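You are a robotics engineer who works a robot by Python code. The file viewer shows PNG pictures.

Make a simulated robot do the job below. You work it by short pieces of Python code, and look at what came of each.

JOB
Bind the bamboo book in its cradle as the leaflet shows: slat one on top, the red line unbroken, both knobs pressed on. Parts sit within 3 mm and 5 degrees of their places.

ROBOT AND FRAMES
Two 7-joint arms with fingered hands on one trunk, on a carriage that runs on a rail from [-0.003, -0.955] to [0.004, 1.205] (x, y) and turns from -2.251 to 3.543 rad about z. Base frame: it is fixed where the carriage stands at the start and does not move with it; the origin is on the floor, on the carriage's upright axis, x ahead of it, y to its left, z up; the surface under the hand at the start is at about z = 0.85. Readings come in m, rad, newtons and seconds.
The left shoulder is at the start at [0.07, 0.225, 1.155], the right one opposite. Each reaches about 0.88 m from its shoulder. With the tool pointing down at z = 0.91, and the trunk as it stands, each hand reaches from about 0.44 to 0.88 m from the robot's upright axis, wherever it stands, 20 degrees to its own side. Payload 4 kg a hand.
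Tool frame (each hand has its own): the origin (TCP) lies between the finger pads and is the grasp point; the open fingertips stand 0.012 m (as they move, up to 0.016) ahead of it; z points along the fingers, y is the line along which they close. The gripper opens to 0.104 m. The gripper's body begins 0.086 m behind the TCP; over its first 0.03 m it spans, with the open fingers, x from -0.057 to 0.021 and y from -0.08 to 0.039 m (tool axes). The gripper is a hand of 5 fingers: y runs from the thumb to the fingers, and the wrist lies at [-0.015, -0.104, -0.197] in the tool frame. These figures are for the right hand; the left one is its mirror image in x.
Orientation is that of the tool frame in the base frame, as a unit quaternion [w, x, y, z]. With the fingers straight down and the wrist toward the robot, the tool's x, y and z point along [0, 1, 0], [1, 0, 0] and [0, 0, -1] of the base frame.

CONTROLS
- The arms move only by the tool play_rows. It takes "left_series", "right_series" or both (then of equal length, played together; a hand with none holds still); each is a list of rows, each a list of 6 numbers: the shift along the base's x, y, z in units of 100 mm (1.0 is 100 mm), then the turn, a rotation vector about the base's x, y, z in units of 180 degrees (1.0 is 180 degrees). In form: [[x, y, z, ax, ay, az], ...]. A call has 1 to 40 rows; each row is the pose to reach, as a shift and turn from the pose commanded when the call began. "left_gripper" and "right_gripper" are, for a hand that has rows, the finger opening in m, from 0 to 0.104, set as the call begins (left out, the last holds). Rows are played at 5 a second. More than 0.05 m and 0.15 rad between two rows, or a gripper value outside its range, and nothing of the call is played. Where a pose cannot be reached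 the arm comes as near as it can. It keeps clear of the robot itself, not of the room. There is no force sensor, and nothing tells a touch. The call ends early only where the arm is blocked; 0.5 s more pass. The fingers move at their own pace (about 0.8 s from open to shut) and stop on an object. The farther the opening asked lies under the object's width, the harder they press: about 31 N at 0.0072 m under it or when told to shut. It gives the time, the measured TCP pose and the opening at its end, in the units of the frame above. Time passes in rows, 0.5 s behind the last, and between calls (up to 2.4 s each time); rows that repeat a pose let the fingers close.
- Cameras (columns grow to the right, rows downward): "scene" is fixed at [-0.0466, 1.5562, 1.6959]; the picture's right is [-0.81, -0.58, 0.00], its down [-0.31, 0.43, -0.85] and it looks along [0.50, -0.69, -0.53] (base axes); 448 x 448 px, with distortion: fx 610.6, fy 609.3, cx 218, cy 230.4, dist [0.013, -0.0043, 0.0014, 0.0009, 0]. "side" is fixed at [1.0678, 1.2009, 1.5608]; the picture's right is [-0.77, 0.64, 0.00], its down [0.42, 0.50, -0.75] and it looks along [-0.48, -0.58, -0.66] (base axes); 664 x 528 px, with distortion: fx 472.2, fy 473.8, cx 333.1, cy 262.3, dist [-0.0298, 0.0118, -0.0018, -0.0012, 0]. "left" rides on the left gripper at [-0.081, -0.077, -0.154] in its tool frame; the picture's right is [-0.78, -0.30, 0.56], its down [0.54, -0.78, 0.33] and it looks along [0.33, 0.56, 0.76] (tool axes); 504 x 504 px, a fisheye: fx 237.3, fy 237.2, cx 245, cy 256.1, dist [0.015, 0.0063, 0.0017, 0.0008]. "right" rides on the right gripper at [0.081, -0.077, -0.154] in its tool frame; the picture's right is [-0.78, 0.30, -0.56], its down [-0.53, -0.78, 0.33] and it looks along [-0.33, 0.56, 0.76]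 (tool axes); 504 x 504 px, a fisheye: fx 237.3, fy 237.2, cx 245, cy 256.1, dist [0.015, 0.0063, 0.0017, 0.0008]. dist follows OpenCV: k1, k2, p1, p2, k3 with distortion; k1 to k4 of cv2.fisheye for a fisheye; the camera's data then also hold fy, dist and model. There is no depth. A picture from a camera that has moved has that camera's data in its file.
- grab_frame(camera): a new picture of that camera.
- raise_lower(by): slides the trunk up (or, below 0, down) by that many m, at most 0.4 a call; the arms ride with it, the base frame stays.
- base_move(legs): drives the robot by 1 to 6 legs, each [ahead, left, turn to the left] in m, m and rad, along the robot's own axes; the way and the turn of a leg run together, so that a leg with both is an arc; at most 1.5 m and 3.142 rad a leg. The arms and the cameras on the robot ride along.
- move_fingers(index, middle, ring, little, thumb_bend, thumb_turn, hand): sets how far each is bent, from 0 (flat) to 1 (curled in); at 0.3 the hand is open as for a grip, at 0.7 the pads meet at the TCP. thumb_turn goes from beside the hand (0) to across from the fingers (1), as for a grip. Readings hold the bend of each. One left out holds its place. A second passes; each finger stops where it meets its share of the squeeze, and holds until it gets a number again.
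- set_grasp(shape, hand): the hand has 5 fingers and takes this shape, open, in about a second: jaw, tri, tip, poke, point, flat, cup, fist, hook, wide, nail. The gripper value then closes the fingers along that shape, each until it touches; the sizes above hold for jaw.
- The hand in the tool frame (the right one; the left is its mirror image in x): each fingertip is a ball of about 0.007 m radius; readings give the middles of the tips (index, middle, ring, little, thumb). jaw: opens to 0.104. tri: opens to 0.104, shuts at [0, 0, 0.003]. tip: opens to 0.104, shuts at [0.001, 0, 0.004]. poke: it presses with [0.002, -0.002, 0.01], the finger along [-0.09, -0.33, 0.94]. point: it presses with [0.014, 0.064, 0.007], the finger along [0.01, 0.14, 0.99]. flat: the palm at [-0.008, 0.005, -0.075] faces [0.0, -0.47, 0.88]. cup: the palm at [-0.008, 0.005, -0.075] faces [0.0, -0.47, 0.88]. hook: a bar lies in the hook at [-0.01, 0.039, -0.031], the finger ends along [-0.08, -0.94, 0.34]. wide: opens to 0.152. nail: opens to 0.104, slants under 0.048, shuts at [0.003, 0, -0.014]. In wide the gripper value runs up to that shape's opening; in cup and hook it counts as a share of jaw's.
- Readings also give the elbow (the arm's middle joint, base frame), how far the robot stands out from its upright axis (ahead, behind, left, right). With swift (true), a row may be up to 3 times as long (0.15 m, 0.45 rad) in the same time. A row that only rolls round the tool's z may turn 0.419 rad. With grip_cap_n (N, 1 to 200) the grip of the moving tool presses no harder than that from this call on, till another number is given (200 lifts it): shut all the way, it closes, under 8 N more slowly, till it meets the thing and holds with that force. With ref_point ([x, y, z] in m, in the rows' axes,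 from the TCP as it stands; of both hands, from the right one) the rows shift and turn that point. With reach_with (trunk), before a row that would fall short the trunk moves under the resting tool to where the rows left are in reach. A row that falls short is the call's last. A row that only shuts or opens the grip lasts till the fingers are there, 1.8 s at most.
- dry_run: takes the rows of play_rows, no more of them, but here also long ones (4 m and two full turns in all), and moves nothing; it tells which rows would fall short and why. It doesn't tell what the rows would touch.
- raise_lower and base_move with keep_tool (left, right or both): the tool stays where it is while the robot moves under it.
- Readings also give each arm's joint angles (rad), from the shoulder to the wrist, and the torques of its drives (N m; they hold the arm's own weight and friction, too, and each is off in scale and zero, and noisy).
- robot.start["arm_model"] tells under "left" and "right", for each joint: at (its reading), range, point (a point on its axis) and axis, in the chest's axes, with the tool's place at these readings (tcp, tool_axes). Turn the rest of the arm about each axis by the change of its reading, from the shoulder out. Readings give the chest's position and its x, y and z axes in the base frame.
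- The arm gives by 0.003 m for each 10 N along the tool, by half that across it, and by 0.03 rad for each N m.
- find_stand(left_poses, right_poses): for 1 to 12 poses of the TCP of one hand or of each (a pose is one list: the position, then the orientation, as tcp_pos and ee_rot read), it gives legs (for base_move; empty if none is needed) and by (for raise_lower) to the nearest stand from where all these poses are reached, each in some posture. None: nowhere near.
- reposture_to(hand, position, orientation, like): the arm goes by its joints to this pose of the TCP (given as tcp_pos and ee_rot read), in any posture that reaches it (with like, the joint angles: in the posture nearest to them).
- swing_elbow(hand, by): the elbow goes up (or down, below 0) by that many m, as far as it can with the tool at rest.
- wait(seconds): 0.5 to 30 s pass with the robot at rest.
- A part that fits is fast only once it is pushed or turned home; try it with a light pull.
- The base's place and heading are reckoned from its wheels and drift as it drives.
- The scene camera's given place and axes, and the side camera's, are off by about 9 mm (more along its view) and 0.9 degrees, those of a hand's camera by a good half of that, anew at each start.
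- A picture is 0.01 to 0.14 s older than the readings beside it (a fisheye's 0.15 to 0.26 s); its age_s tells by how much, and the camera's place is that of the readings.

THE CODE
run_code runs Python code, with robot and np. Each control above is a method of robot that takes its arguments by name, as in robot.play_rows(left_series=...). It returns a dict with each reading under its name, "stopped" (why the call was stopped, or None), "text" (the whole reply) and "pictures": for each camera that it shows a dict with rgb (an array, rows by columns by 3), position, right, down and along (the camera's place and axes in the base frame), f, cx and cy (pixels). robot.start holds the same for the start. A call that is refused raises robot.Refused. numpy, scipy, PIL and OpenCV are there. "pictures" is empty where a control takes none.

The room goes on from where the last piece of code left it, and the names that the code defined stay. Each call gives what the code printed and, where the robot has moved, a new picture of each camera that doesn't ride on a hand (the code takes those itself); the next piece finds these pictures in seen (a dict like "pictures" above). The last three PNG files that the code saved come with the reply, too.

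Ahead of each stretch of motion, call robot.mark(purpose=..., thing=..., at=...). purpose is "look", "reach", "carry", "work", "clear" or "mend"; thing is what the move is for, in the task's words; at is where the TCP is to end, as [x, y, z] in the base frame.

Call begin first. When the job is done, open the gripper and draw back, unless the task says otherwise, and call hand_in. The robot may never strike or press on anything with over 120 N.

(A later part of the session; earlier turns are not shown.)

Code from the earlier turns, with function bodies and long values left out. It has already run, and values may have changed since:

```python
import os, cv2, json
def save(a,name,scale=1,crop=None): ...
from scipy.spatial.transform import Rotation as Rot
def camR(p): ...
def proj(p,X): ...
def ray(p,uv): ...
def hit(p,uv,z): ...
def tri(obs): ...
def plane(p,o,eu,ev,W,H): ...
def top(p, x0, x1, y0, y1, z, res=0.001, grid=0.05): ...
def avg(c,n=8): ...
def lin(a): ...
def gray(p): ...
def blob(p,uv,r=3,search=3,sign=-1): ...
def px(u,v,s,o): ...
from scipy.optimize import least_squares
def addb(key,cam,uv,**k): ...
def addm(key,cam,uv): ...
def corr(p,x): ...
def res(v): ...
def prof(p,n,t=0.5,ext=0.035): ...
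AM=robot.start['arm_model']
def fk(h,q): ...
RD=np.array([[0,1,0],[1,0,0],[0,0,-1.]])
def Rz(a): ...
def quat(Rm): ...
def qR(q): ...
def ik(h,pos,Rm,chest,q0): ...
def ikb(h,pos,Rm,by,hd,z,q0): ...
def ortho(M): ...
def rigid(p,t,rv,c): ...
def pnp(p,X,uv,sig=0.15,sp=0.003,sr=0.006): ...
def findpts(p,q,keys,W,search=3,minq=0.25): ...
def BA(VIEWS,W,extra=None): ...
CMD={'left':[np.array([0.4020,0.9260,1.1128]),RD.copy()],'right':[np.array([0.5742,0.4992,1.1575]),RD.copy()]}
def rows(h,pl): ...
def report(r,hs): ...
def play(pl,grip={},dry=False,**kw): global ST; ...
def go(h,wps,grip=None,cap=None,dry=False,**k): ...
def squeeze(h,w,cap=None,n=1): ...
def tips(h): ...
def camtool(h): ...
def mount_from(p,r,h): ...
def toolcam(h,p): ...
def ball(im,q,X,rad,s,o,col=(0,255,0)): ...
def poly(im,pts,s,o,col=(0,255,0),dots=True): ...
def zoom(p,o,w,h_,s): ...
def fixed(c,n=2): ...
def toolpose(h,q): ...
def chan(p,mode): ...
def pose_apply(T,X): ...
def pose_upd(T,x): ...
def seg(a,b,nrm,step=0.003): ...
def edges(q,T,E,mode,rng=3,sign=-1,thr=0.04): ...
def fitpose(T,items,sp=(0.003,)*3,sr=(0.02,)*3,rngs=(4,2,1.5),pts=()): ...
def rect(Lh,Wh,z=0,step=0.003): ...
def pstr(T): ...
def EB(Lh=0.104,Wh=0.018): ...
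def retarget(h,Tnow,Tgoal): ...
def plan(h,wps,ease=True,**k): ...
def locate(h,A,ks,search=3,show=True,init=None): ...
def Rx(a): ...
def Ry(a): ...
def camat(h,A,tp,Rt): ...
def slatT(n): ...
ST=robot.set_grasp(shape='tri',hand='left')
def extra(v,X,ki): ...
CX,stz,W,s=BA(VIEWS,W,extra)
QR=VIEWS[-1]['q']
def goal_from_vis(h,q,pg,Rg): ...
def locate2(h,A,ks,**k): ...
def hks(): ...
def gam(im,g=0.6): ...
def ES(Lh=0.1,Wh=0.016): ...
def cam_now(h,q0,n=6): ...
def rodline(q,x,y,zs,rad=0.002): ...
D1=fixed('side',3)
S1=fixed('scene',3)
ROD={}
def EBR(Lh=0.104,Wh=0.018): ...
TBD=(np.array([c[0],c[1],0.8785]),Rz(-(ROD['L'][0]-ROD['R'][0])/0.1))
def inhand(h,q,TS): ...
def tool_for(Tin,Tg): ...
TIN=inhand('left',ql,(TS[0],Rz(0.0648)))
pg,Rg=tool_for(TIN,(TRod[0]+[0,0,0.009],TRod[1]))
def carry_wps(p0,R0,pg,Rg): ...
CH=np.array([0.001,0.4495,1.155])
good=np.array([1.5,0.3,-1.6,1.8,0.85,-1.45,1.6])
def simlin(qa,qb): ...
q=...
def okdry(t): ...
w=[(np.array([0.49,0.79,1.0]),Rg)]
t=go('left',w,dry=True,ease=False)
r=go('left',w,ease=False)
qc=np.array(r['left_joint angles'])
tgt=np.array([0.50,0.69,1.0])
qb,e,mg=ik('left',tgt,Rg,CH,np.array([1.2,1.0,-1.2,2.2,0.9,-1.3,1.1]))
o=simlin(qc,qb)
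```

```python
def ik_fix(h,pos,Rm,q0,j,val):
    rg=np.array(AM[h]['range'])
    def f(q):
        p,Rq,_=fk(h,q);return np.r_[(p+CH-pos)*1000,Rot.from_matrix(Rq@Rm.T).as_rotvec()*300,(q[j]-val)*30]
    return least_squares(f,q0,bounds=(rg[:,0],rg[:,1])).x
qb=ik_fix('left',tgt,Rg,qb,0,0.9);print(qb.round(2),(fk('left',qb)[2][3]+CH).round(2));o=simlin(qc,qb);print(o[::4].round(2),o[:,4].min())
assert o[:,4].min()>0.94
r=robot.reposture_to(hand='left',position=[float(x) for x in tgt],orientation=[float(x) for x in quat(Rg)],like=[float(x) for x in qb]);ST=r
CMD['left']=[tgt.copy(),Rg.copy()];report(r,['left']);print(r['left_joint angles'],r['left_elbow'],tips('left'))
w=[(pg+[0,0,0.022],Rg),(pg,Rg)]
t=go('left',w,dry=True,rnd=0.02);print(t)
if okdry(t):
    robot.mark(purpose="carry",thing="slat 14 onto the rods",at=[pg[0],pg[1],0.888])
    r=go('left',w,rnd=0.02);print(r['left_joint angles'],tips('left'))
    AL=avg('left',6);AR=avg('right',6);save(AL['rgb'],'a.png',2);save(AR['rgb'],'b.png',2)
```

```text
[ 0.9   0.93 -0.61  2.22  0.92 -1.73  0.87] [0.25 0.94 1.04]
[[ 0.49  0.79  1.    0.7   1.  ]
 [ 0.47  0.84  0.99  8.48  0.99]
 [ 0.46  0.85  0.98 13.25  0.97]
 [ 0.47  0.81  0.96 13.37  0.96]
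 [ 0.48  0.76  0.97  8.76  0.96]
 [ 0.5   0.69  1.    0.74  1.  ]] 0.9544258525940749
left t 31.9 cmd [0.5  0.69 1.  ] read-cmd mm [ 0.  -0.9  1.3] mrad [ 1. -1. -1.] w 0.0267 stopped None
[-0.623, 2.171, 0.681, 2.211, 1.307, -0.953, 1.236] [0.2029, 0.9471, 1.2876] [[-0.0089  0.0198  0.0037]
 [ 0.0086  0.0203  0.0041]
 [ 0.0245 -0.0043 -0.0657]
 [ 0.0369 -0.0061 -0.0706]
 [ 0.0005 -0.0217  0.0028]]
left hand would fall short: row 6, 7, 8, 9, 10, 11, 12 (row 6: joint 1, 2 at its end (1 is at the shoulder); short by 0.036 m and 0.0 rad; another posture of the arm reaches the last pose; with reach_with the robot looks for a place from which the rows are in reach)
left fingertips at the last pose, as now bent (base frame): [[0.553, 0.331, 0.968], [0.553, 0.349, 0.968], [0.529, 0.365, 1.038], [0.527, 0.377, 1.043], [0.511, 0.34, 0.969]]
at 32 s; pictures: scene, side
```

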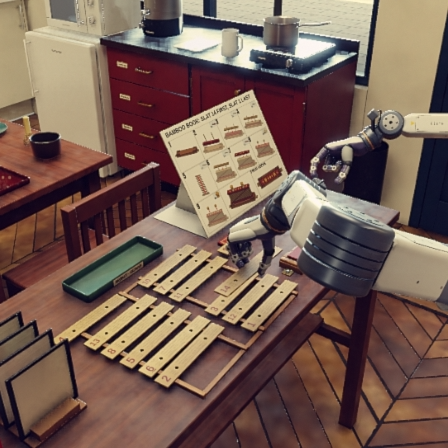

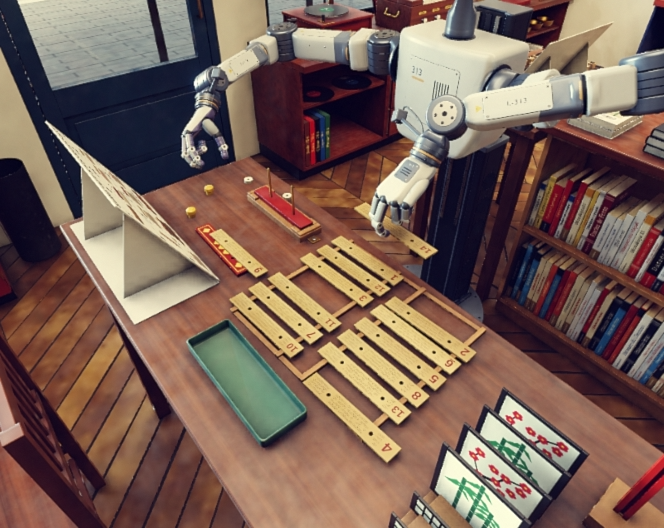

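```python
print(r['text'][-900:])
qc=np.array(r['left_joint angles'])
def dev(o):
    a,b=o[0,:3],o[-1,:3];t=np.clip((o[:,:3]-a)@(b-a)/((b-a)@(b-a)),0,1);return np.linalg.norm(o[:,:3]-(a+t[:,None]*(b-a)),axis=1).max()
for tgt in ([0.52,0.47,1.06],[0.52,0.5,1.12],[0.50,0.45,1.12],[0.55,0.50,1.05]):
  for q1 in (1.2,1.5,1.8,2.1):
    qb=ik_fix('left',np.array(tgt),Rg,good,0,q1);o=simlin(qc,qb);print(tgt,qb.round(2),'dev %.2f minz %.3f slat %.3f tilt %.0f ymax %.2f'%(dev(o),o[:,2].min(),o[:,4].min(),o[:,3].max(),o[:,1].max()),o[o[:,4].argmin(),:3].round(2))
```

```text
.171, 0.681, 2.211, 1.307, -0.953, 1.236]
left_joint torques: [10.73, 5.68, 5.87, -1.87, -0.61, 0.38, 0.01]
left_elbow: [0.2029, 0.9471, 1.2876]
right_tcp_pos: [0.6089, 0.1529, 0.9554]
right_ee_rot: [-0.271, 0.653, 0.653, 0.269]
right_gripper_width: 0.0543
right_shape: tri
right_bend: [0.49, 0.49, 0.95, 0.96, 0.49, 1.0]
right_fingertips: [[0.0093, 0.034, 0.0039], [-0.0085, 0.0342, 0.0043], [-0.0251, -0.0075, -0.0554], [-0.0359, -0.0079, -0.062], [-0.0005, -0.0354, 0.0039]]
right_joint angles: [1.412, 1.241, -1.506, 1.599, -1.056, 0.635, -2.819]
right_joint torques: [13.5, 3.04, 8.81, 0.8, 0.58, -0.82, -0.17]
right_elbow: [0.2002, -0.094, 1.1106]
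trunk travel left (down, up): [-0.65, 0.29]
robot x, y, heading: [0.0033, 0.4507, 0.0]
stands out: [0.675, 0.228, 0.977, 1.624]
chest position: [0.0026, 0.4475, 1.1309]
chest axes: [[1.0, 0.0, -0.0001], [0.0, 1.0, 0.0001], [0.0001, -0.0001, 1.0]]
[0.52, 0.47, 1.06] [ 1.32  0.29 -0.97  1.94  0.79 -2.01  1.18] dev 0.19 minz 0.947 slat 0.914 tilt 39 ymax 0.87 [0.51 0.77 0.95]
[0.52, 0.47, 1.06] [ 1.5   0.38 -1.17  1.94  0.97 -1.85  1.32] dev 0.17 minz 0.963 slat 0.922 tilt 42 ymax 0.86 [0.52 0.75 0.96]
[0.52, 0.47, 1.06] [ 1.8   0.45 -1.51  1.94  1.18 -1.59  1.47] dev 0.15 minz 0.984 slat 0.930 tilt 45 ymax 0.85 [0.52 0.74 0.98]
[0.52, 0.47, 1.06] [ 2.1   0.42 -1.84  1.94  1.35 -1.31  1.55] dev 0.14 minz 1.001 slat 0.936 tilt 49 ymax 0.83 [0.52 0.73 1.  ]
[0.52, 0.5, 1.12] [ 1.48  0.37 -0.95  1.92  0.98 -2.01  1.18] dev 0.18 minz 0.994 slat 0.956 tilt 40 ymax 0.87 [0.52 0.78 1.  ]
[0.52, 0.5, 1.12] [ 1.5   0.38 -0.97  1.92  1.   -2.    1.19] dev 0.18 minz 0.996 slat 0.957 tilt 40 ymax 0.87 [0.52 0.77 1.  ]
[0.52, 0.5, 1.12] [ 1.8   0.5  -1.33  1.92  1.24 -1.71  1.33] dev 0.16 minz 1.014 slat 0.964 tilt 43 ymax 0.85 [0.52 0.77 1.01]
[0.52, 0.5, 1.12] [ 2.1   0.52 -1.68  1.92  1.42 -1.44  1.4 ] dev 0.15 minz 1.025 slat 0.966 tilt 46 ymax 0.84 [0.52 0.76 1.03]
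[0.5, 0.45, 1.12] [ 1.55  0.27 -1.04  1.9   1.01 -2.01  1.31] dev 0.17 minz 0.987 slat 0.943 tilt 44 ymax 0.87 [0.52 0.78 0.99]
[0.5, 0.45, 1.12] [ 1.56  0.27 -1.05  1.89  1.02 -2.01  1.32] dev 0.17 minz 0.987 slat 0.943 tilt 44 ymax 0.86 [0.52 0.78 0.99]
[0.5, 0.45, 1.12] [ 1.8   0.36 -1.31  1.89  1.23 -1.77  1.44] dev 0.16 minz 1.007 slat 0.954 tilt 47 ymax 0.85 [0.52 0.74 1.01]
[0.5, 0.45, 1.12] [ 2.1   0.39 -1.64  1.89  1.43 -1.49  1.51] dev 0.14 minz 1.025 slat 0.962 tilt 50 ymax 0.83 [0.52 0.74 1.03]
[0.55, 0.5, 1.05] [ 1.2   0.3  -0.83  1.9   0.67 -2.    0.99] dev 0.20 minz 0.941 slat 0.913 tilt 36 ymax 0.89 [0.53 0.77 0.94]
[0.55, 0.5, 1.05] [ 1.5   0.47 -1.2   1.9   0.97 -1.75  1.24] dev 0.18 minz 0.963 slat 0.923 tilt 40 ymax 0.87 [0.53 0.77 0.96]
[0.55, 0.5, 1.05] [ 1.8   0.52 -1.56  1.9   1.17 -1.5   1.38] dev 0.16 minz 0.978 slat 0.926 tilt 43 ymax 0.85 [0.53 0.72 0.98]
[0.55, 0.5, 1.05] [ 2.1   0.48 -1.91  1.9   1.34 -1.23  1.47] dev 0.14 minz 0.991 slat 0.927 tilt 48 ymax 0.83 [0.53 0.7  0.99]
at 32 s; pictures: none, as the robot has not moved
```

```python
CH=np.array(r['chest position'])
tgt=np.array([0.525,0.42,1.09]);qb=ik_fix('left',tgt,Rg,good,0,1.95);o=simlin(qc,qb)
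print(qb.round(2),'dev %.2f'%dev(o));print(o[::2].round(2))
assert o[:,4].min()>0.93
robot.mark(purpose="mend",thing="slat 14: change the left arm's posture",at=list(tgt))
try:
    r=robot.reposture_to(hand='left',position=[float(x) for x in tgt],orientation=[float(x) for x in quat(Rg)],like=[float(x) for x in qb]);ST=r
    CMD['left']=[tgt.copy(),Rg.copy()];report(r,['left']);print(r['left_joint angles'],r['left_elbow'],r['chest position'],tips('left'))
    AL=avg('left',6);save(AL['rgb'],'a.png',2)
except robot.Refused as e: print('refused',e)
```

```text
[ 1.95  0.3  -1.52  1.77  1.32 -1.58  1.46] dev 0.16
[[ 0.5   0.69  1.    0.79  1.  ]
 [ 0.51  0.78  1.02 16.24  1.01]
 [ 0.5   0.83  1.02 30.39  1.  ]
 [ 0.5   0.85  1.01 41.18  0.96]
 [ 0.51  0.82  0.99 48.11  0.93]
 [ 0.54  0.76  0.98 50.77  0.92]
 [ 0.55  0.67  0.99 48.97  0.93]
 [ 0.56  0.59  1.02 42.73  0.96]
 [ 0.55  0.51  1.05 32.24  1.  ]
 [ 0.53  0.45  1.07 17.88  1.04]
 [ 0.52  0.42  1.09  0.74  1.09]]
Traceback (most recent call last):
  File "code42", line 5, in <module>
    assert o[:,4].min()>0.93
           ^^^^^^^^^^^^^^^^^
AssertionError
at 32 s; pictures: none, as the robot has not moved
```

```python
tgt=np.array([0.525,0.42,1.10]);qb=ik_fix('left',tgt,Rg,good,0,2.0);o=simlin(qc,qb);print(qb.round(2),o[:,4].min())
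robot.mark(purpose="mend",thing="slat 14: change the left arm's posture",at=list(tgt))
try:
    r=robot.reposture_to(hand='left',position=[float(x) for x in tgt],orientation=[float(x) for x in quat(Rg)],like=[float(x) for x in qb]);ST=r
    CMD['left']=[tgt.copy(),Rg.copy()];report(r,['left']);print(r['left_joint angles'],r['left_elbow'],r['chest position'],tips('left'))
    AL=avg('left',6);save(AL['rgb'],'a.png',2)
except robot.Refused as e: print('refused',e)
```

```text
[ 2.    0.3  -1.55  1.76  1.36 -1.56  1.45] 0.9244873755203191
refused it found no way there; nothing moved
at 32 s; pictures: scene, side
```

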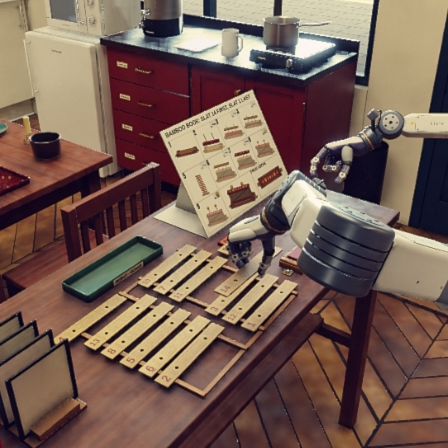

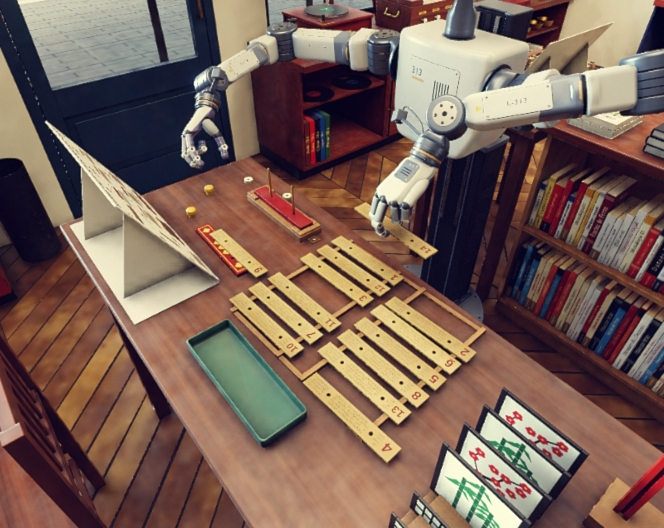

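```python
import time
def dry_pts(h,pts):
    return robot.dry_run(**{h+'_series':[[float(x) for x in r] for r in rows(h,pts)]})['text']
t0=time.time()
for z in (0.91,1.0):
  for x in (0.36,0.42,0.5,0.6,0.7,0.76):
    s=''
    for y in (0.8,0.88,0.95,1.02):
        t=dry_pts('left',[(np.array([x,y,z]),Rg),(pg+[0,0,0.02],Rg)])
        s+=' OK ' if okdry(t) else (' r1 ' if 'short: row 1' in t else ' -- ')
    print(z,x,s)
print(time.time()-t0)
```

```text
0.91 0.36  r1  OK  OK  OK 
0.91 0.42  --  --  OK  OK 
0.91 0.5  --  --  --  -- 
0.91 0.6  --  --  --  -- 
0.91 0.7  --  --  --  r1 
0.91 0.76  r1  r1  r1  r1 
1.0 0.36  --  --  --  -- 
1.0 0.42  --  --  --  -- 
1.0 0.5  --  --  --  -- 
1.0 0.6  --  --  --  -- 
1.0 0.7  --  --  --  -- 
1.0 0.76  --  --  r1  r1 
18.706446886062622
at 32 s; pictures: scene, side
```

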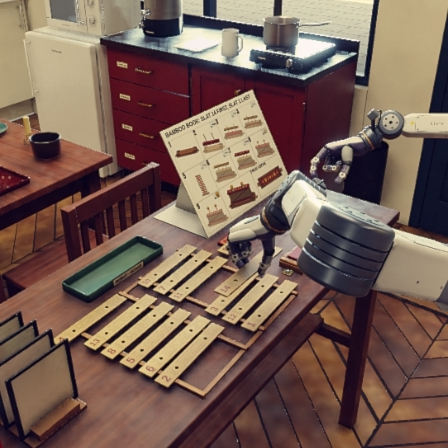

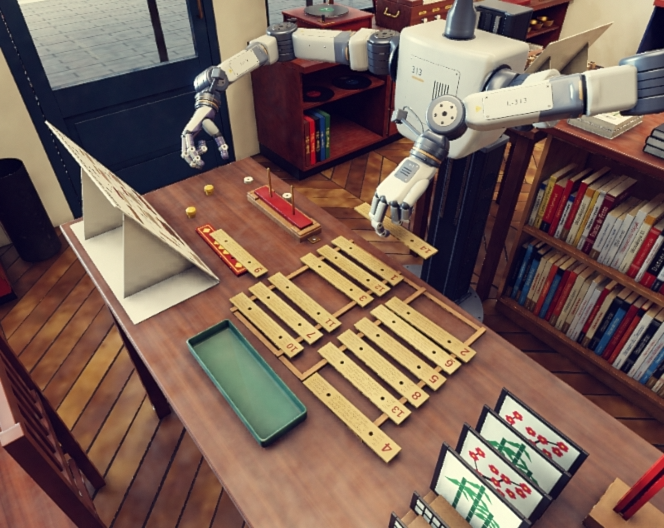

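```python
kw=dict(rnd=[0.01,0.06,0.015])
for via in ([0.39,0.90,0.915],[0.37,0.90,0.915],[0.38,0.94,0.915]):
    w=[(np.array(via),Rg),(np.array([0.50,0.56,0.99]),Rg),(pg+[0,0,0.018],Rg),(pg,Rg)]
    t=go('left',w,dry=True,**kw);print(via,t.split('\n')[0])
    if okdry(t): break
assert okdry(t)
robot.mark(purpose="mend",thing="slat 14: change the left arm's posture",at=list(pg))
r=go('left',w,**kw);print(r['left_joint angles'],r['chest position'],tips('left'))
AL=avg('left',6);AR=avg('right',6);save(AL['rgb'],'a.png',2);save(AR['rgb'],'b.png',2)
```

```text
[0.39, 0.9, 0.915] every row is in reach
left t 37.8 cmd [0.5328 0.34   0.9724] read-cmd mm [ 0.4 -0.2 -0.4] mrad [ 1. -1. -1.] w 0.0254 stopped None
[1.532, 0.056, -1.412, 1.642, 0.892, -1.693, 1.473] [0.0014, 0.4475, 1.1302] [[-0.0089  0.0198  0.0037]
 [ 0.0086  0.0203  0.0041]
 [ 0.0245 -0.0043 -0.0657]
 [ 0.0369 -0.0061 -0.0706]
 [-0.0003 -0.0212  0.0026]]
at 38 s; pictures: scene, side, a.png, b.png
```

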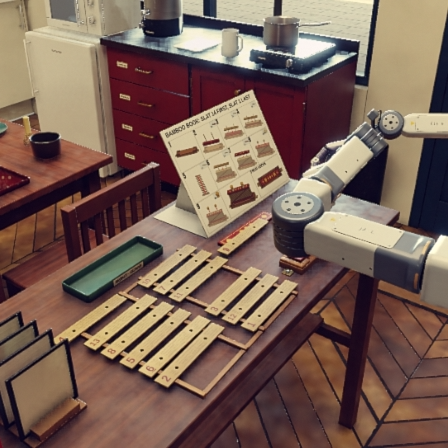

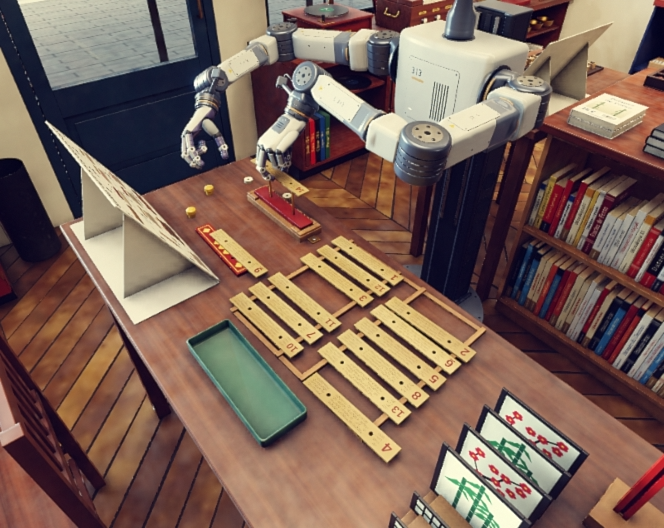

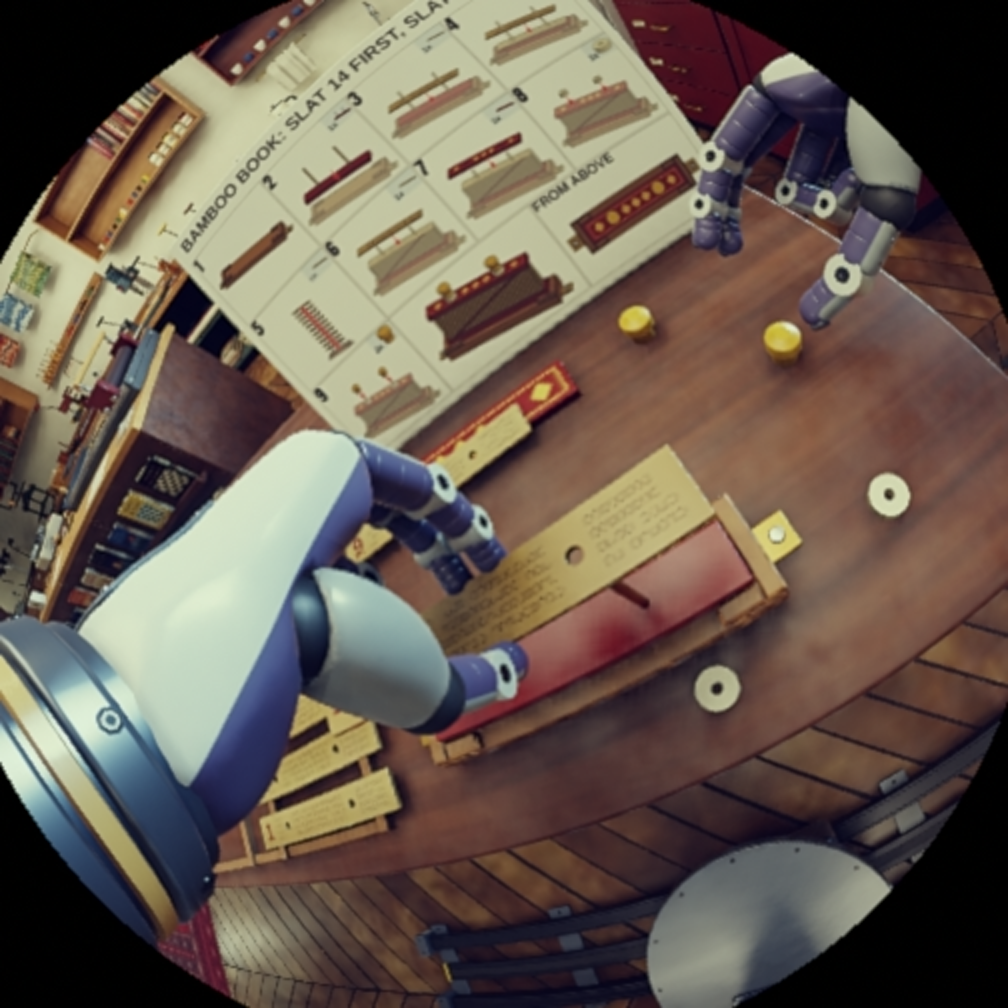

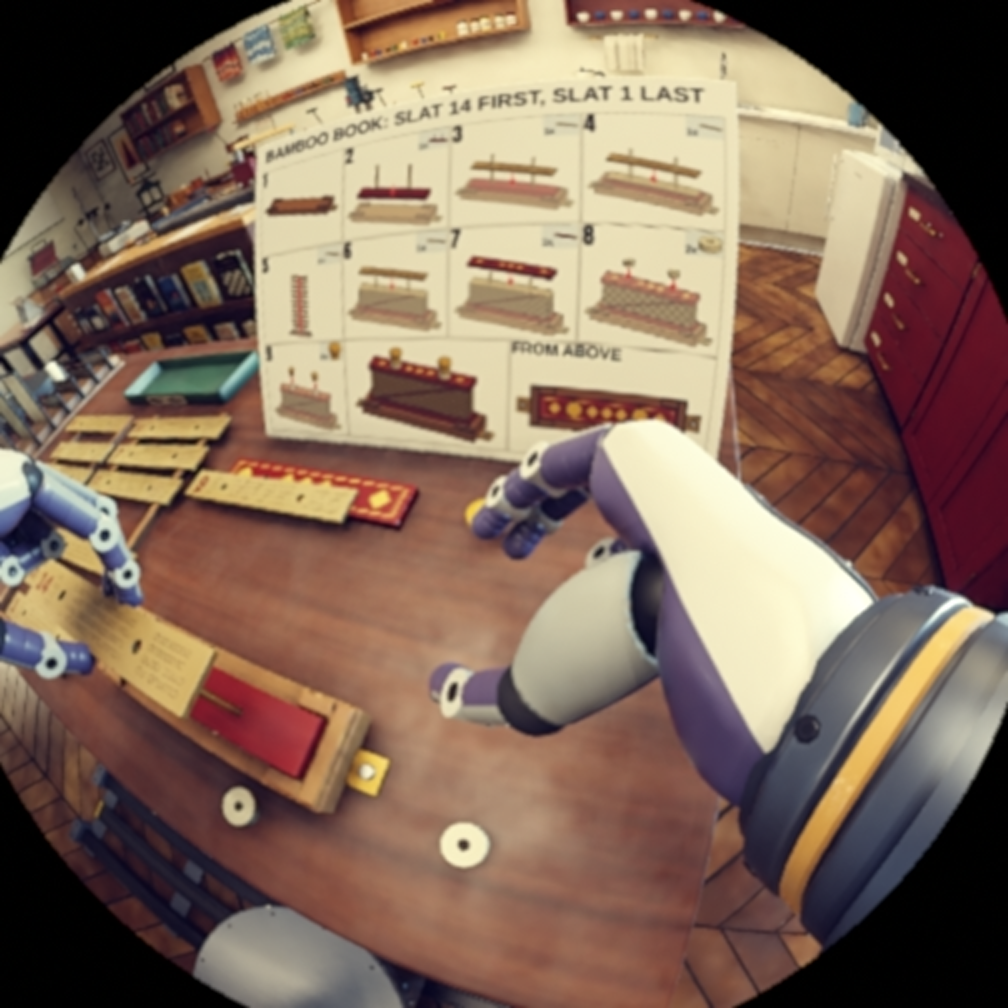

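```python
def bright(p,uv,r): return blob(p,uv,r=r,search=1,sign=1)[0]
ql,obl=locate2('left',AL,hks());qr,obr=locate2('right',AR,[k for k in hks() if k not in((3,1),(12,1),(1,1),(1,0),(12,0),(3,0))]);print(list(obl),list(obr))
for q,nm,o,w,h_,s in ((ql,'a.png',(200,205),215,185,6),(qr,'b.png',(0,270),200,150,7)):
    im=zoom(q,o,w,h_,s)
    poly(im,proj(q,pose_apply(TBD,rect(0.104,0.018))),s,o)
    for y in (-0.05,0.05): poly(im,proj(q,pose_apply(TBD,[[0,y,z] for z in np.arange(0,0.0821,0.0041)])),s,o)
    a,b=toolpose('left',ql);Tp=(a+b@TIN[0],b@TIN[1]);poly(im,proj(q,pose_apply(Tp,rect(0.1,0.016)+[[0,0.05,0],[0,-0.05,0]])),s,o,(0,255,255))
    poly(im,proj(q,[W['sR']]),s,o,(255,0,0))
    save(im,nm)
print(pstr(Tp))
```

```text
code4:19: RuntimeWarning: invalid value encountered in divide
  c=np.array([(w*xx[m]).sum(),(w*yy[m]).sum()])/w.sum()
Traceback (most recent call last):
  File "code46", line 3, in <module>
    ql,obl=locate2('left',AL,hks());qr,obr=locate2('right',AR,[k for k in hks() if k not in((3,1),(12,1),(1,1),(1,0),(12,0),(3,0))]);print(list(obl),list(obr))
           ~~~~~~~^^^^^^^^^^^^^^^^^
  File "code32", line 7, in locate2
    q,ob=locate(h,A,ks,init=init,show=False,**k)
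         ~~~~~~^^^^^^^^^^^^^^^^^^^^^^^^^^^^^^^^^
  File "code23", line 8, in locate
    ob=findpts(A,q2,ks,W,search=sr)
  File "code10", line 23, in findpts
    u,v=int(round(c[0])),int(round(c[1]));ri=int(r+2)
            ~~~~~^^^^^^
ValueError: cannot convert float NaN to integer
at 38 s; pictures: none, as the robot has not moved
```

```python
def blob(p,uv,r=3,search=3,sign=-1):
    g=gray(p);u,v=int(round(uv[0])),int(round(uv[1]));m_=int(r+search+8)
    x0,y0=max(u-m_,0),max(v-m_,0);g=g[y0:v+m_+1,x0:u+m_+1];u-=x0;v-=y0
    gs=cv2.GaussianBlur(g,(0,0),max(0.8,r/4))
    w=sign*gs[max(v-search,0):v+search+1,max(u-search,0):u+search+1]
    j,i=np.unravel_index(w.argmax(),w.shape);c=np.array([max(u-search,0)+i,max(v-search,0)+j],float)
    yy,xx=np.mgrid[0:g.shape[0],0:g.shape[1]]
    for it in range(5):
        d=np.hypot(xx-c[0],yy-c[1]);ring=(d>r)&(d<r+1.2);bg=np.median(g[ring]);m=d<=r
        w=sign*(g[m]-bg);pk=w.max()
        if pk<=0: return np.array(uv,float),0.
        w=np.clip(w-0.2*pk,0,None);c=np.array([(w*xx[m]).sum(),(w*yy[m]).sum()])/w.sum()
    return c+[x0,y0],pk/bg
ql,obl=locate2('left',AL,hks());qr,obr=locate2('right',AR,[k for k in hks() if k not in((3,1),(12,1),(1,1),(1,0),(12,0),(3,0))]);print(list(obl),list(obr))
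for q,nm,o,w,h_,s in ((ql,'a.png',(200,205),215,185,6),(qr,'b.png',(0,270),200,150,7)):
    im=zoom(q,o,w,h_,s)
    poly(im,proj(q,pose_apply(TBD,rect(0.104,0.018))),s,o)
    for y in (-0.05,0.05): poly(im,proj(q,pose_apply(TBD,[[0,y,z] for z in np.arange(0,0.0821,0.0041)])),s,o)
    a,b=toolpose('left',ql);Tp=(a+b@TIN[0],b@TIN[1]);poly(im,proj(q,pose_apply(Tp,rect(0.1,0.016)+[[0,0.05,0],[0,-0.05,0]])),s,o,(0,255,255))
    poly(im,proj(q,[W['sR']]),s,o,(255,0,0))
    save(im,nm)
print(pstr(Tp))
```

```text
loc left 6 err 0.45 vis-cmd mm [ 0.4 -0.3  0.1] mrad [0.6 1.  1.2]
loc right 3 err 0.08 vis-cmd mm [ 0.6 -0.5 -0.2] mrad [-1.3  3.9  1. ]
[(12, 1), (1, 0), (1, 1), (9, 1), 'wA', 'wB'] [(9, 1), 'wA', 'wB']
[0.5328 0.3482 0.9691] rpy(mrad) [ 0.6  1.  -6.3]
at 38 s; pictures: a.png, b.png
```

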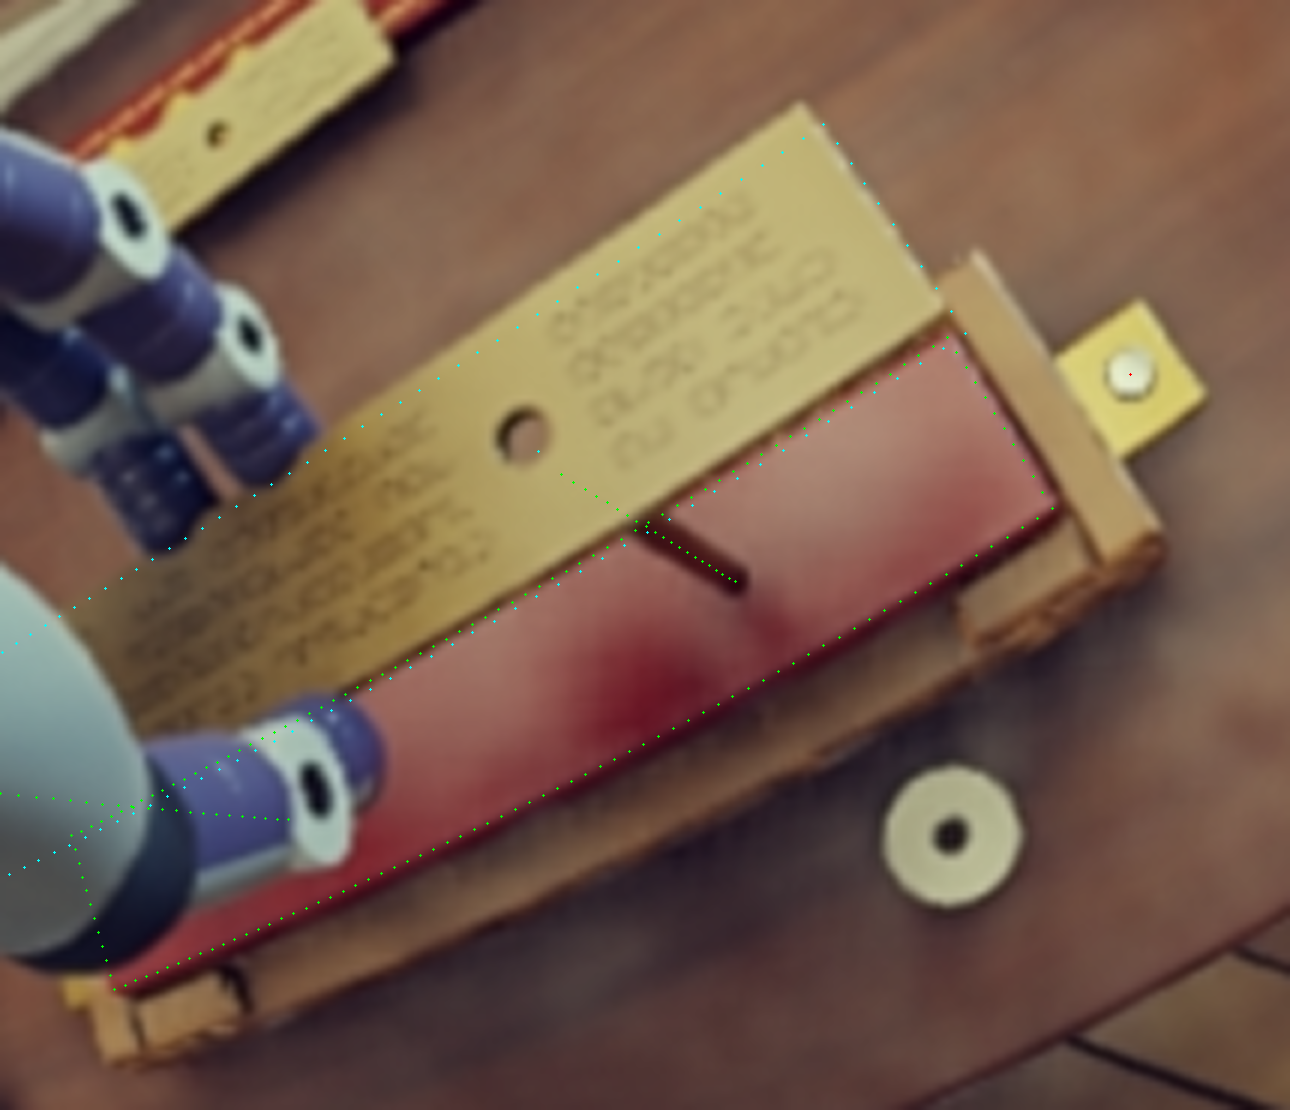

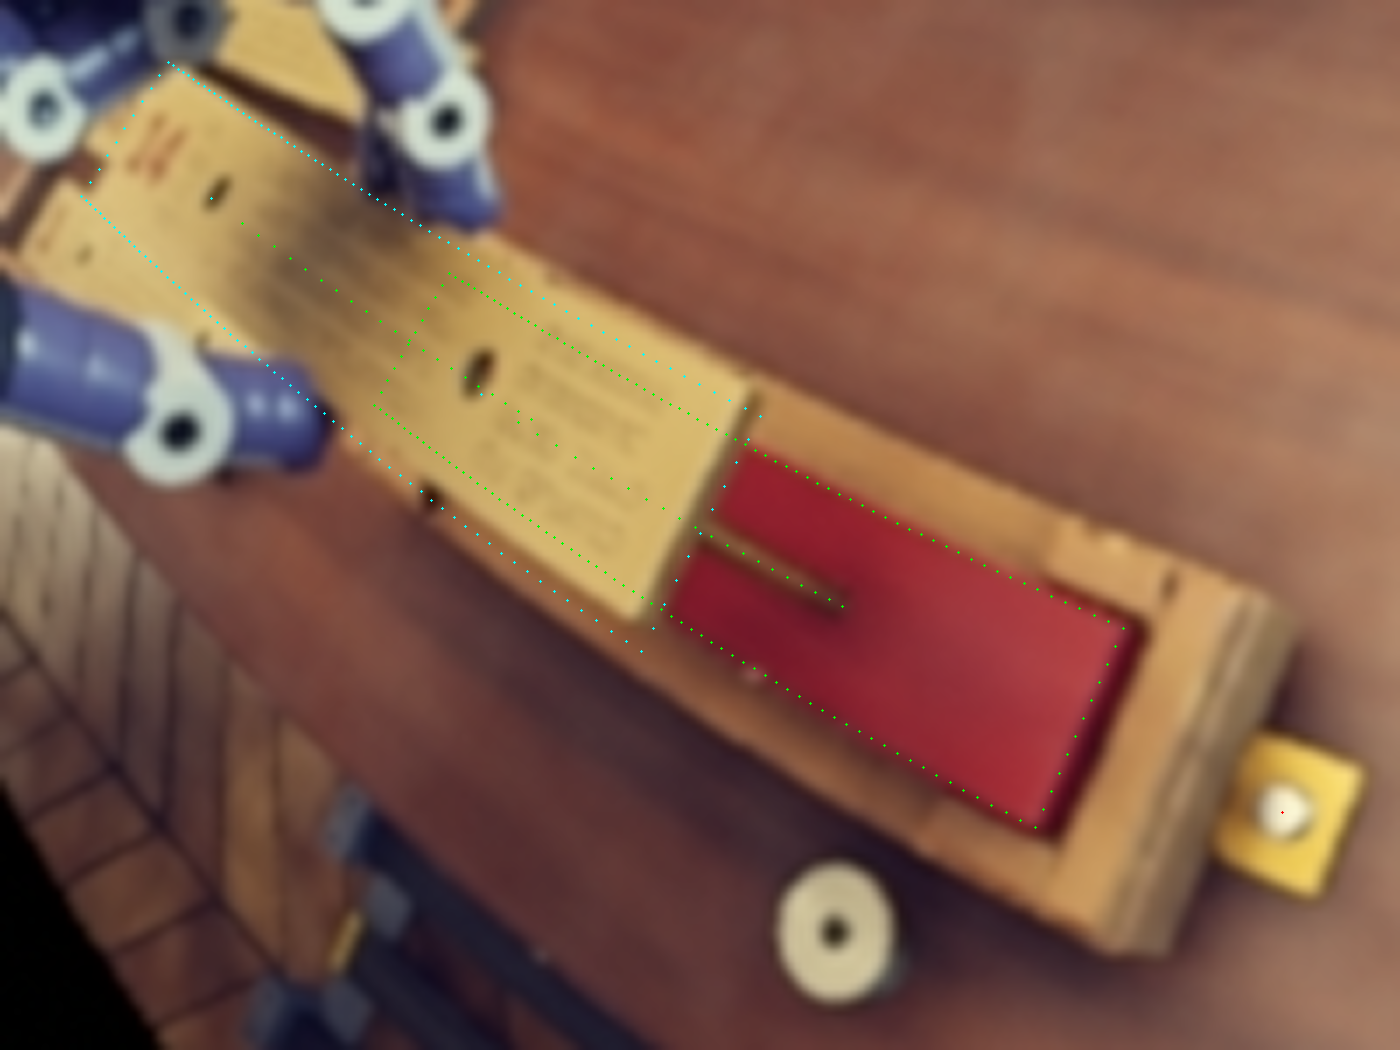

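```python
LN=np.cross(W['TR']-W['BL'],W['TL']-W['BR']);LN/=np.linalg.norm(LN);LC=(W['TL']+W['TR']+W['BL']+W['BR'])/4
def g8(q): return cv2.cvtColor(q['rgb'],cv2.COLOR_RGB2GRAY)
def mkref(q,polys,npts=200):
    m=np.zeros(q['rgb'].shape[:2],np.uint8)
    for pl in polys: cv2.fillPoly(m,[np.array(pl,np.int32)],255)
    uv=cv2.goodFeaturesToTrack(g8(q),npts,0.02,5,mask=m).reshape(-1,2).astype(float)
    v=ray(q,uv);o=q['position'];tl=((LC-o)@LN)/(v@LN);X=hit(q,uv,0.858);Xl=o+v*tl[:,None]
    on=(Xl[:,2]>0.858)&(tl>0)&(Xl[:,1]>0.03)&(Xl[:,1]<0.47);X[on]=Xl[on]
    return dict(q=q,uv=uv,X=X)
def track(ref,A,q0=None):
    q=dict(q0 if q0 is not None else ref['q']);q.pop('g',None);q['rgb']=A['rgb']
    g0=g8(ref['q']).astype(np.float32);g1=g8(q).astype(np.float32)
    def nrm(g):
        g=np.log(g+15);g=g-cv2.GaussianBlur(g,(0,0),5);return np.clip(128+g*110,0,255).astype(np.uint8)
    p1=proj(q,ref['X']).astype(np.float32).reshape(-1,1,2)
    p1,st,er=cv2.calcOpticalFlowPyrLK(nrm(g0),nrm(g1),ref['uv'].astype(np.float32).reshape(-1,1,2),p1,winSize=(13,13),maxLevel=1,flags=cv2.OPTFLOW_USE_INITIAL_FLOW,criteria=(3,50,0.002))
    p1=p1.reshape(-1,2);ok=st.ravel()>0
    for th in (1.0,0.4,0.3):
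        q2,x,e=pnp(q,ref['X'][ok],p1[ok],sig=0.1,sp=0.003,sr=0.008);ok=(st.ravel()>0)&(np.abs(proj(q2,ref['X'])-p1).max(1)<th)
    return q2,(int(ok.sum()),len(ok),round(float(np.abs(e).mean()),3))
REFR=mkref(QR,[[(135,85),(360,55),(355,205),(135,210)],[(165,228),(212,235),(205,268),(172,262)],[(150,350),(200,370),(195,410),(150,408)],[(100,388),(135,388),(135,420),(100,420)],[(212,405),(250,405),(250,440),(212,440)],[(40,200),(125,172),(120,205),(60,212)]])
qr,inf=track(REFR,AR);print(inf,(qr['position']-QR['position'])*1000)
for k in ('wA','wB'): print(k,blob(qr,proj(qr,W[k]),r=3.5,search=1)[0]-proj(qr,W[k]))
# rods in the reference view, and in the left view
ZS=np.arange(0.884,0.957,0.003)
ql0=ql
obl2={k:obl[k] for k in ('wA','wB',(1,0),(1,1),(12,1))};obl2['sR']=px(1130,373,6,(200,205))
for k in ('wA','wB'): obl2[k]=blob(AL,obl2[k],r=4.5,search=1)[0]
ql,x,e=pnp(ql,[W[k] for k in obl2],list(obl2.values()),sp=0.001,sr=0.003);print(e.round(2),x.round(4))
for nm,y,qs in (('R',0.2985,((QR,ZS),(ql,np.arange(0.882,0.912,0.002)),(D1,ZS),(S1,ZS))),('L',0.3985,((QR,np.arange(0.915,0.957,0.002)),(D1,ZS),(S1,ZS)))):
    xy=np.array([0.5325,y])
    for it in range(2):
        M=[(q,rodline(q,xy[0],xy[1],zs)) for q,zs in qs]
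        f=lambda v:np.concatenate([[((proj(q,[v[0],v[1],z])-u)@n)/(0.2 if q['model']=='fisheye' else 0.4) for z,u,n,w in m] for q,m in M if m])
        s=least_squares(f,xy,loss='cauchy',x_scale=0.001);xy=s.x
    print(nm,xy.round(4),[(len(m),float(np.round(np.median([((proj(q,[xy[0],xy[1],z])-u)@n) for z,u,n,w in m]),2))) for q,m in M if m]);ROD[nm]=xy
Tb,info,M=fitpose(TBD,[(QR,EBR(),'red',0),(ql,seg([-.018,-0.1,0],[-.018,0.1,0],[-1,0,0])+seg([-.015,-.104,0],[.015,-.104,0],[0,-1,0]),'red',-1)],sp=(0.002,0.002,0.001),sr=(0.001,0.001,0.02),rngs=(2,1.5));print(pstr(Tb),info)
```

```text
(174, 200, 0.071) [ 0.78271245 -0.10130598  0.35087835]
wA [ 0.01821115 -0.0313354 ]
wB [-0.01572835  0.01731709]
[[-0.35 -0.32]
 [ 0.13  0.02]
 [ 0.05  0.21]
 [-0.06 -0.14]
 [ 0.02  0.06]
 [ 0.04  0.07]] [-0.0003  0.0001  0.     -0.0002  0.0005 -0.0003]
R [0.5319 0.2989] [(25, -0.01), (16, 0.0), (17, -0.19), (16, -0.04)]
L [0.5329 0.3985] [(16, -0.12), (13, -0.35), (23, -0.09)]
[0.5335 0.3477 0.8719] rpy(mrad) [-68.3  -0.4 -17.9] [(89, 0.14), (78, 0.08)]
at 38 s; pictures: none, as the robot has not moved
```

```python
def rob(r): return np.sign(r)*np.sqrt(np.log1p(r*r))
def fitpose(T,items,sp=(0.003,)*3,sr=(0.02,)*3,rngs=(4,2,1.5),pts=()):
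    x=np.zeros(6)
    for rg in rngs:
        M=[(q,edges(q,pose_upd(T,x),E,mode,rg,sign)) for q,E,mode,sign in items]
        M=[(q,np.array([a[0] for a in m]),np.array([a[1] for a in m]),np.array([a[2] for a in m])) for q,m in M if m]
        def f(x):
            Tn=pose_upd(T,x)
            return np.concatenate([0.6*rob(((proj(q,pose_apply(Tn,X))-u)*n).sum(1)/(0.2*rg)) for q,X,u,n in M]+[3*rob((proj(q,pose_apply(Tn,X))-uv)/(3*sg*rg/rngs[-1])) for q,X,uv,sg in pts]+[x[:3]/sp,x[3:]/sr])
        x=least_squares(f,x,x_scale=0.01).x
    Tn=pose_upd(T,x)
    rs=[((proj(q,pose_apply(Tn,X))-u)*n).sum(1) for q,X,u,n in M]
    return Tn,[(len(r),round(float(np.median(np.abs(r))),2)) for r in rs],M
def circ(c,rad,n=20,inward=True):
    return [(np.array(c)+rad*np.array([np.cos(t),np.sin(t),0]),np.array([-np.sin(t),np.cos(t),0]),(-1 if inward else 1)*np.array([np.cos(t),np.sin(t),0])) for t in np.linspace(0,2*np.pi,n,endpoint=False)]
def ESL(Lh=0.1,Wh=0.016):
    return seg([-Wh,-0.097,0],[-Wh,-0.03,0],[-1,0,0])+seg([Wh,-0.097,0],[Wh,-0.035,0],[1,0,0])+seg([-Wh+.003,-Lh,0],[Wh-.003,-Lh,0],[0,-1,0],0.002)+seg([-Wh,0.085,0],[-Wh,0.097,0],[-1,0,0],0.003)
def ESR(Lh=0.1,Wh=0.016): return seg([-Wh+.003,-Lh,0],[Wh-.003,-Lh,0],[0,-1,0],0.002)
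REFL=mkref(ql,[[(110,120),(230,15),(300,15),(335,70),(325,120),(200,205),(160,195)],[(305,150),(332,150),(332,175),(305,175)],[(378,165),(404,165),(404,185),(378,185)],[(430,232),(460,232),(460,262),(430,262)],[(345,330),(373,330),(373,358),(345,358)],[(378,254),(403,254),(403,282),(385,282)],[(268,180),(295,180),(290,205),(270,205)],[(352,305),(392,288),(396,302),(360,318)]])
TRod=(np.array([0.5324,0.3487,0.960]),Rz(-0.010))
HALFW=0.016
def hover(Tin,show=True,nm='a.png',thick=0.004):
    global ql,qr,AL,AR
    AL=avg('left',5);AR=avg('right',4)
    q0=camat('left',AL,*CMD['left']);ql,il=track(REFL,AL,q0);qr,ir=track(REFR,AR)
    a,b=toolpose('left',ql);print('track',il,ir,'vis-cmd',((a-CMD['left'][0])*1000).round(1),(Rot.from_matrix(b@CMD['left'][1].T).as_rotvec()*1000).round(1))
    T=(a+b@Tin[0],b@Tin[1])
    T1,_,_=fitpose(T,[(ql,ESL(),'slat',-1)],sp=(0.003,0.002,0.001),sr=(0.02,0.02,0.04),rngs=(7,4,2))
    hs=[blob(qr,proj(qr,pose_apply(T1,[0,y,0])),r=r_,search=2) for y,r_ in((-0.05,4.2),(0.05,3.2))]
    pts=[(qr,[0,y,0],c,0.1) for (c,ql_),y in zip(hs,(-0.05,0.05)) if ql_>0.25]
    T2,info,M=fitpose(T1,[(ql,ESL(),'slat',-1),(ql,circ([0,-0.05,0],0.0033),'slat',-1),(qr,ESR(),'slat',-1)],sp=(0.003,0.003,0.003),sr=(0.03,0.03,0.03),rngs=(2,1.5,1.2),pts=pts)
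    H=pose_apply(T2,[[0,-0.05,-thick/2],[0,0.05,-thick/2]]);Rp=pose_apply(TRod,[[0,-0.05,0],[0,0.05,0]])
    print('slat',pstr(T2),info,'hole res',[(proj(qr,pose_apply(T2,X))-uv).round(2).tolist() for q,X,uv,s in pts]);print('hole-rod mm R,L',((H-Rp)*1000).round(1).tolist())
    if show:
        ims=[]
        for q,o,w,h_,s in ((ql,(225,215),150,130,5),(qr,(0,270),150,130,5)):
            im=zoom(q,o,w,h_,s);poly(im,proj(q,pose_apply(T2,rect(0.1,0.016)+[[0,0.05,0],[0,-0.05,0]])),s,o,(0,255,255))
            poly(im,proj(q,pose_apply(TRod,[[0,y,-z] for z in np.arange(0,0.0821,0.008) for y in(-.05,.05)])),s,o);ims.append(im)
        save(np.hstack(ims),nm)
    return T2
TS=hover(TIN)
print('in hand',(inhand('left',ql,TS)[0]*1000).round(1),(Rot.from_matrix(inhand('left',ql,TS)[1]@RD).as_rotvec()*1000).round(1))
```

```text
track (200, 200, 0.006) (175, 200, 0.07) vis-cmd [ 0.4 -0.1  0.1] [0.2 1.3 1.3]
slat [0.5345 0.3488 0.9694] rpy(mrad) [-22.9 -10.1   2.5] [(62, 0.13), (20, 0.27), (14, 0.08)] hole res [[0.05, 0.47], [-0.04, 0.06]]
hole-rod mm R,L [[2.8, 0.1, 8.6], [1.5, 0.0, 6.3]]
in hand [8.9 1.3 3.1] [-12.5 -21.7 -14. ]
at 38 s; pictures: a.png
```

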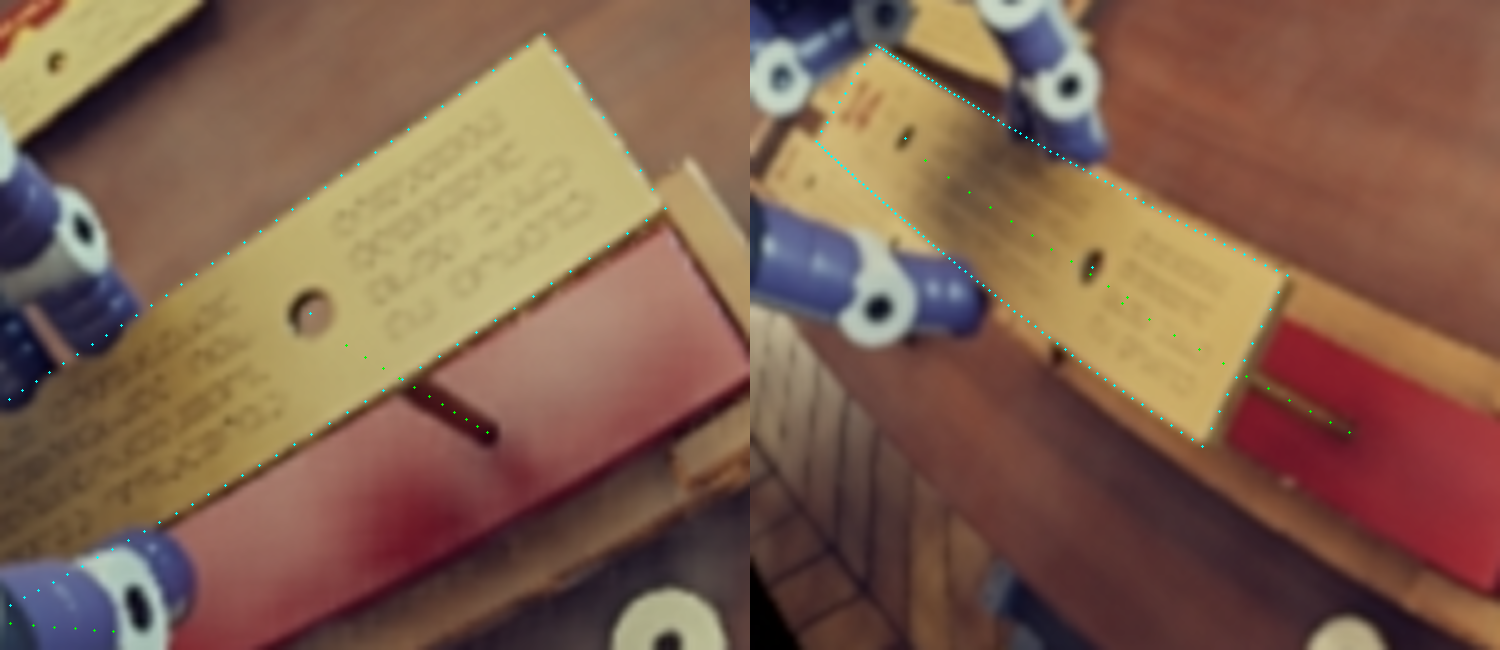

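```python
def lvl(T): # ignore the poorly seen roll about the long axis
    v=Rot.from_matrix(T[1]).as_rotvec();v[1]=0;return T[0],Rot.from_rotvec(v).as_matrix()
TIN=inhand('left',ql,TS)
def at(z): return (np.array([TRod[0][0],TRod[0][1],z]),TRod[1])
w=[retarget('left',lvl(TS),at(0.968)),retarget('left',lvl(TS),at(0.952))]
r=go('left',w,vmax=0.005,rnd=0.001,slow=[(0,0.008,0.003)]);print(tips('left'),r['left_joint torques'])
TS2=hover(TIN)
```

```text
left t 39.4 cmd [0.5305 0.3399 0.9548] read-cmd mm [0.1 0.4 0. ] mrad [-2.  2. -3.] w 0.0254 stopped None
[[-0.0089  0.0198  0.0037]
 [ 0.0086  0.0203  0.0041]
 [ 0.0245 -0.0043 -0.0657]
 [ 0.0369 -0.0061 -0.0706]
 [-0.0005 -0.0204  0.0034]] [16.25, -0.32, 6.82, 0.89, -0.79, 0.15, 0.04]
track (177, 200, 0.085) (180, 200, 0.059) vis-cmd [ 0.1 -0.4  2. ] [-1.8  4.3  0.4]
slat [0.5314 0.3484 0.9547] rpy(mrad) [ 7.4  2.8 -3.8] [(60, 0.1), (19, 0.32), (14, 0.08)] hole res [[1.5, -0.42], [-0.02, 0.05]]
hole-rod mm R,L [[-0.6, -0.3, -7.6], [-1.3, -0.3, -6.9]]
at 39 s; pictures: scene, side, a.png
```

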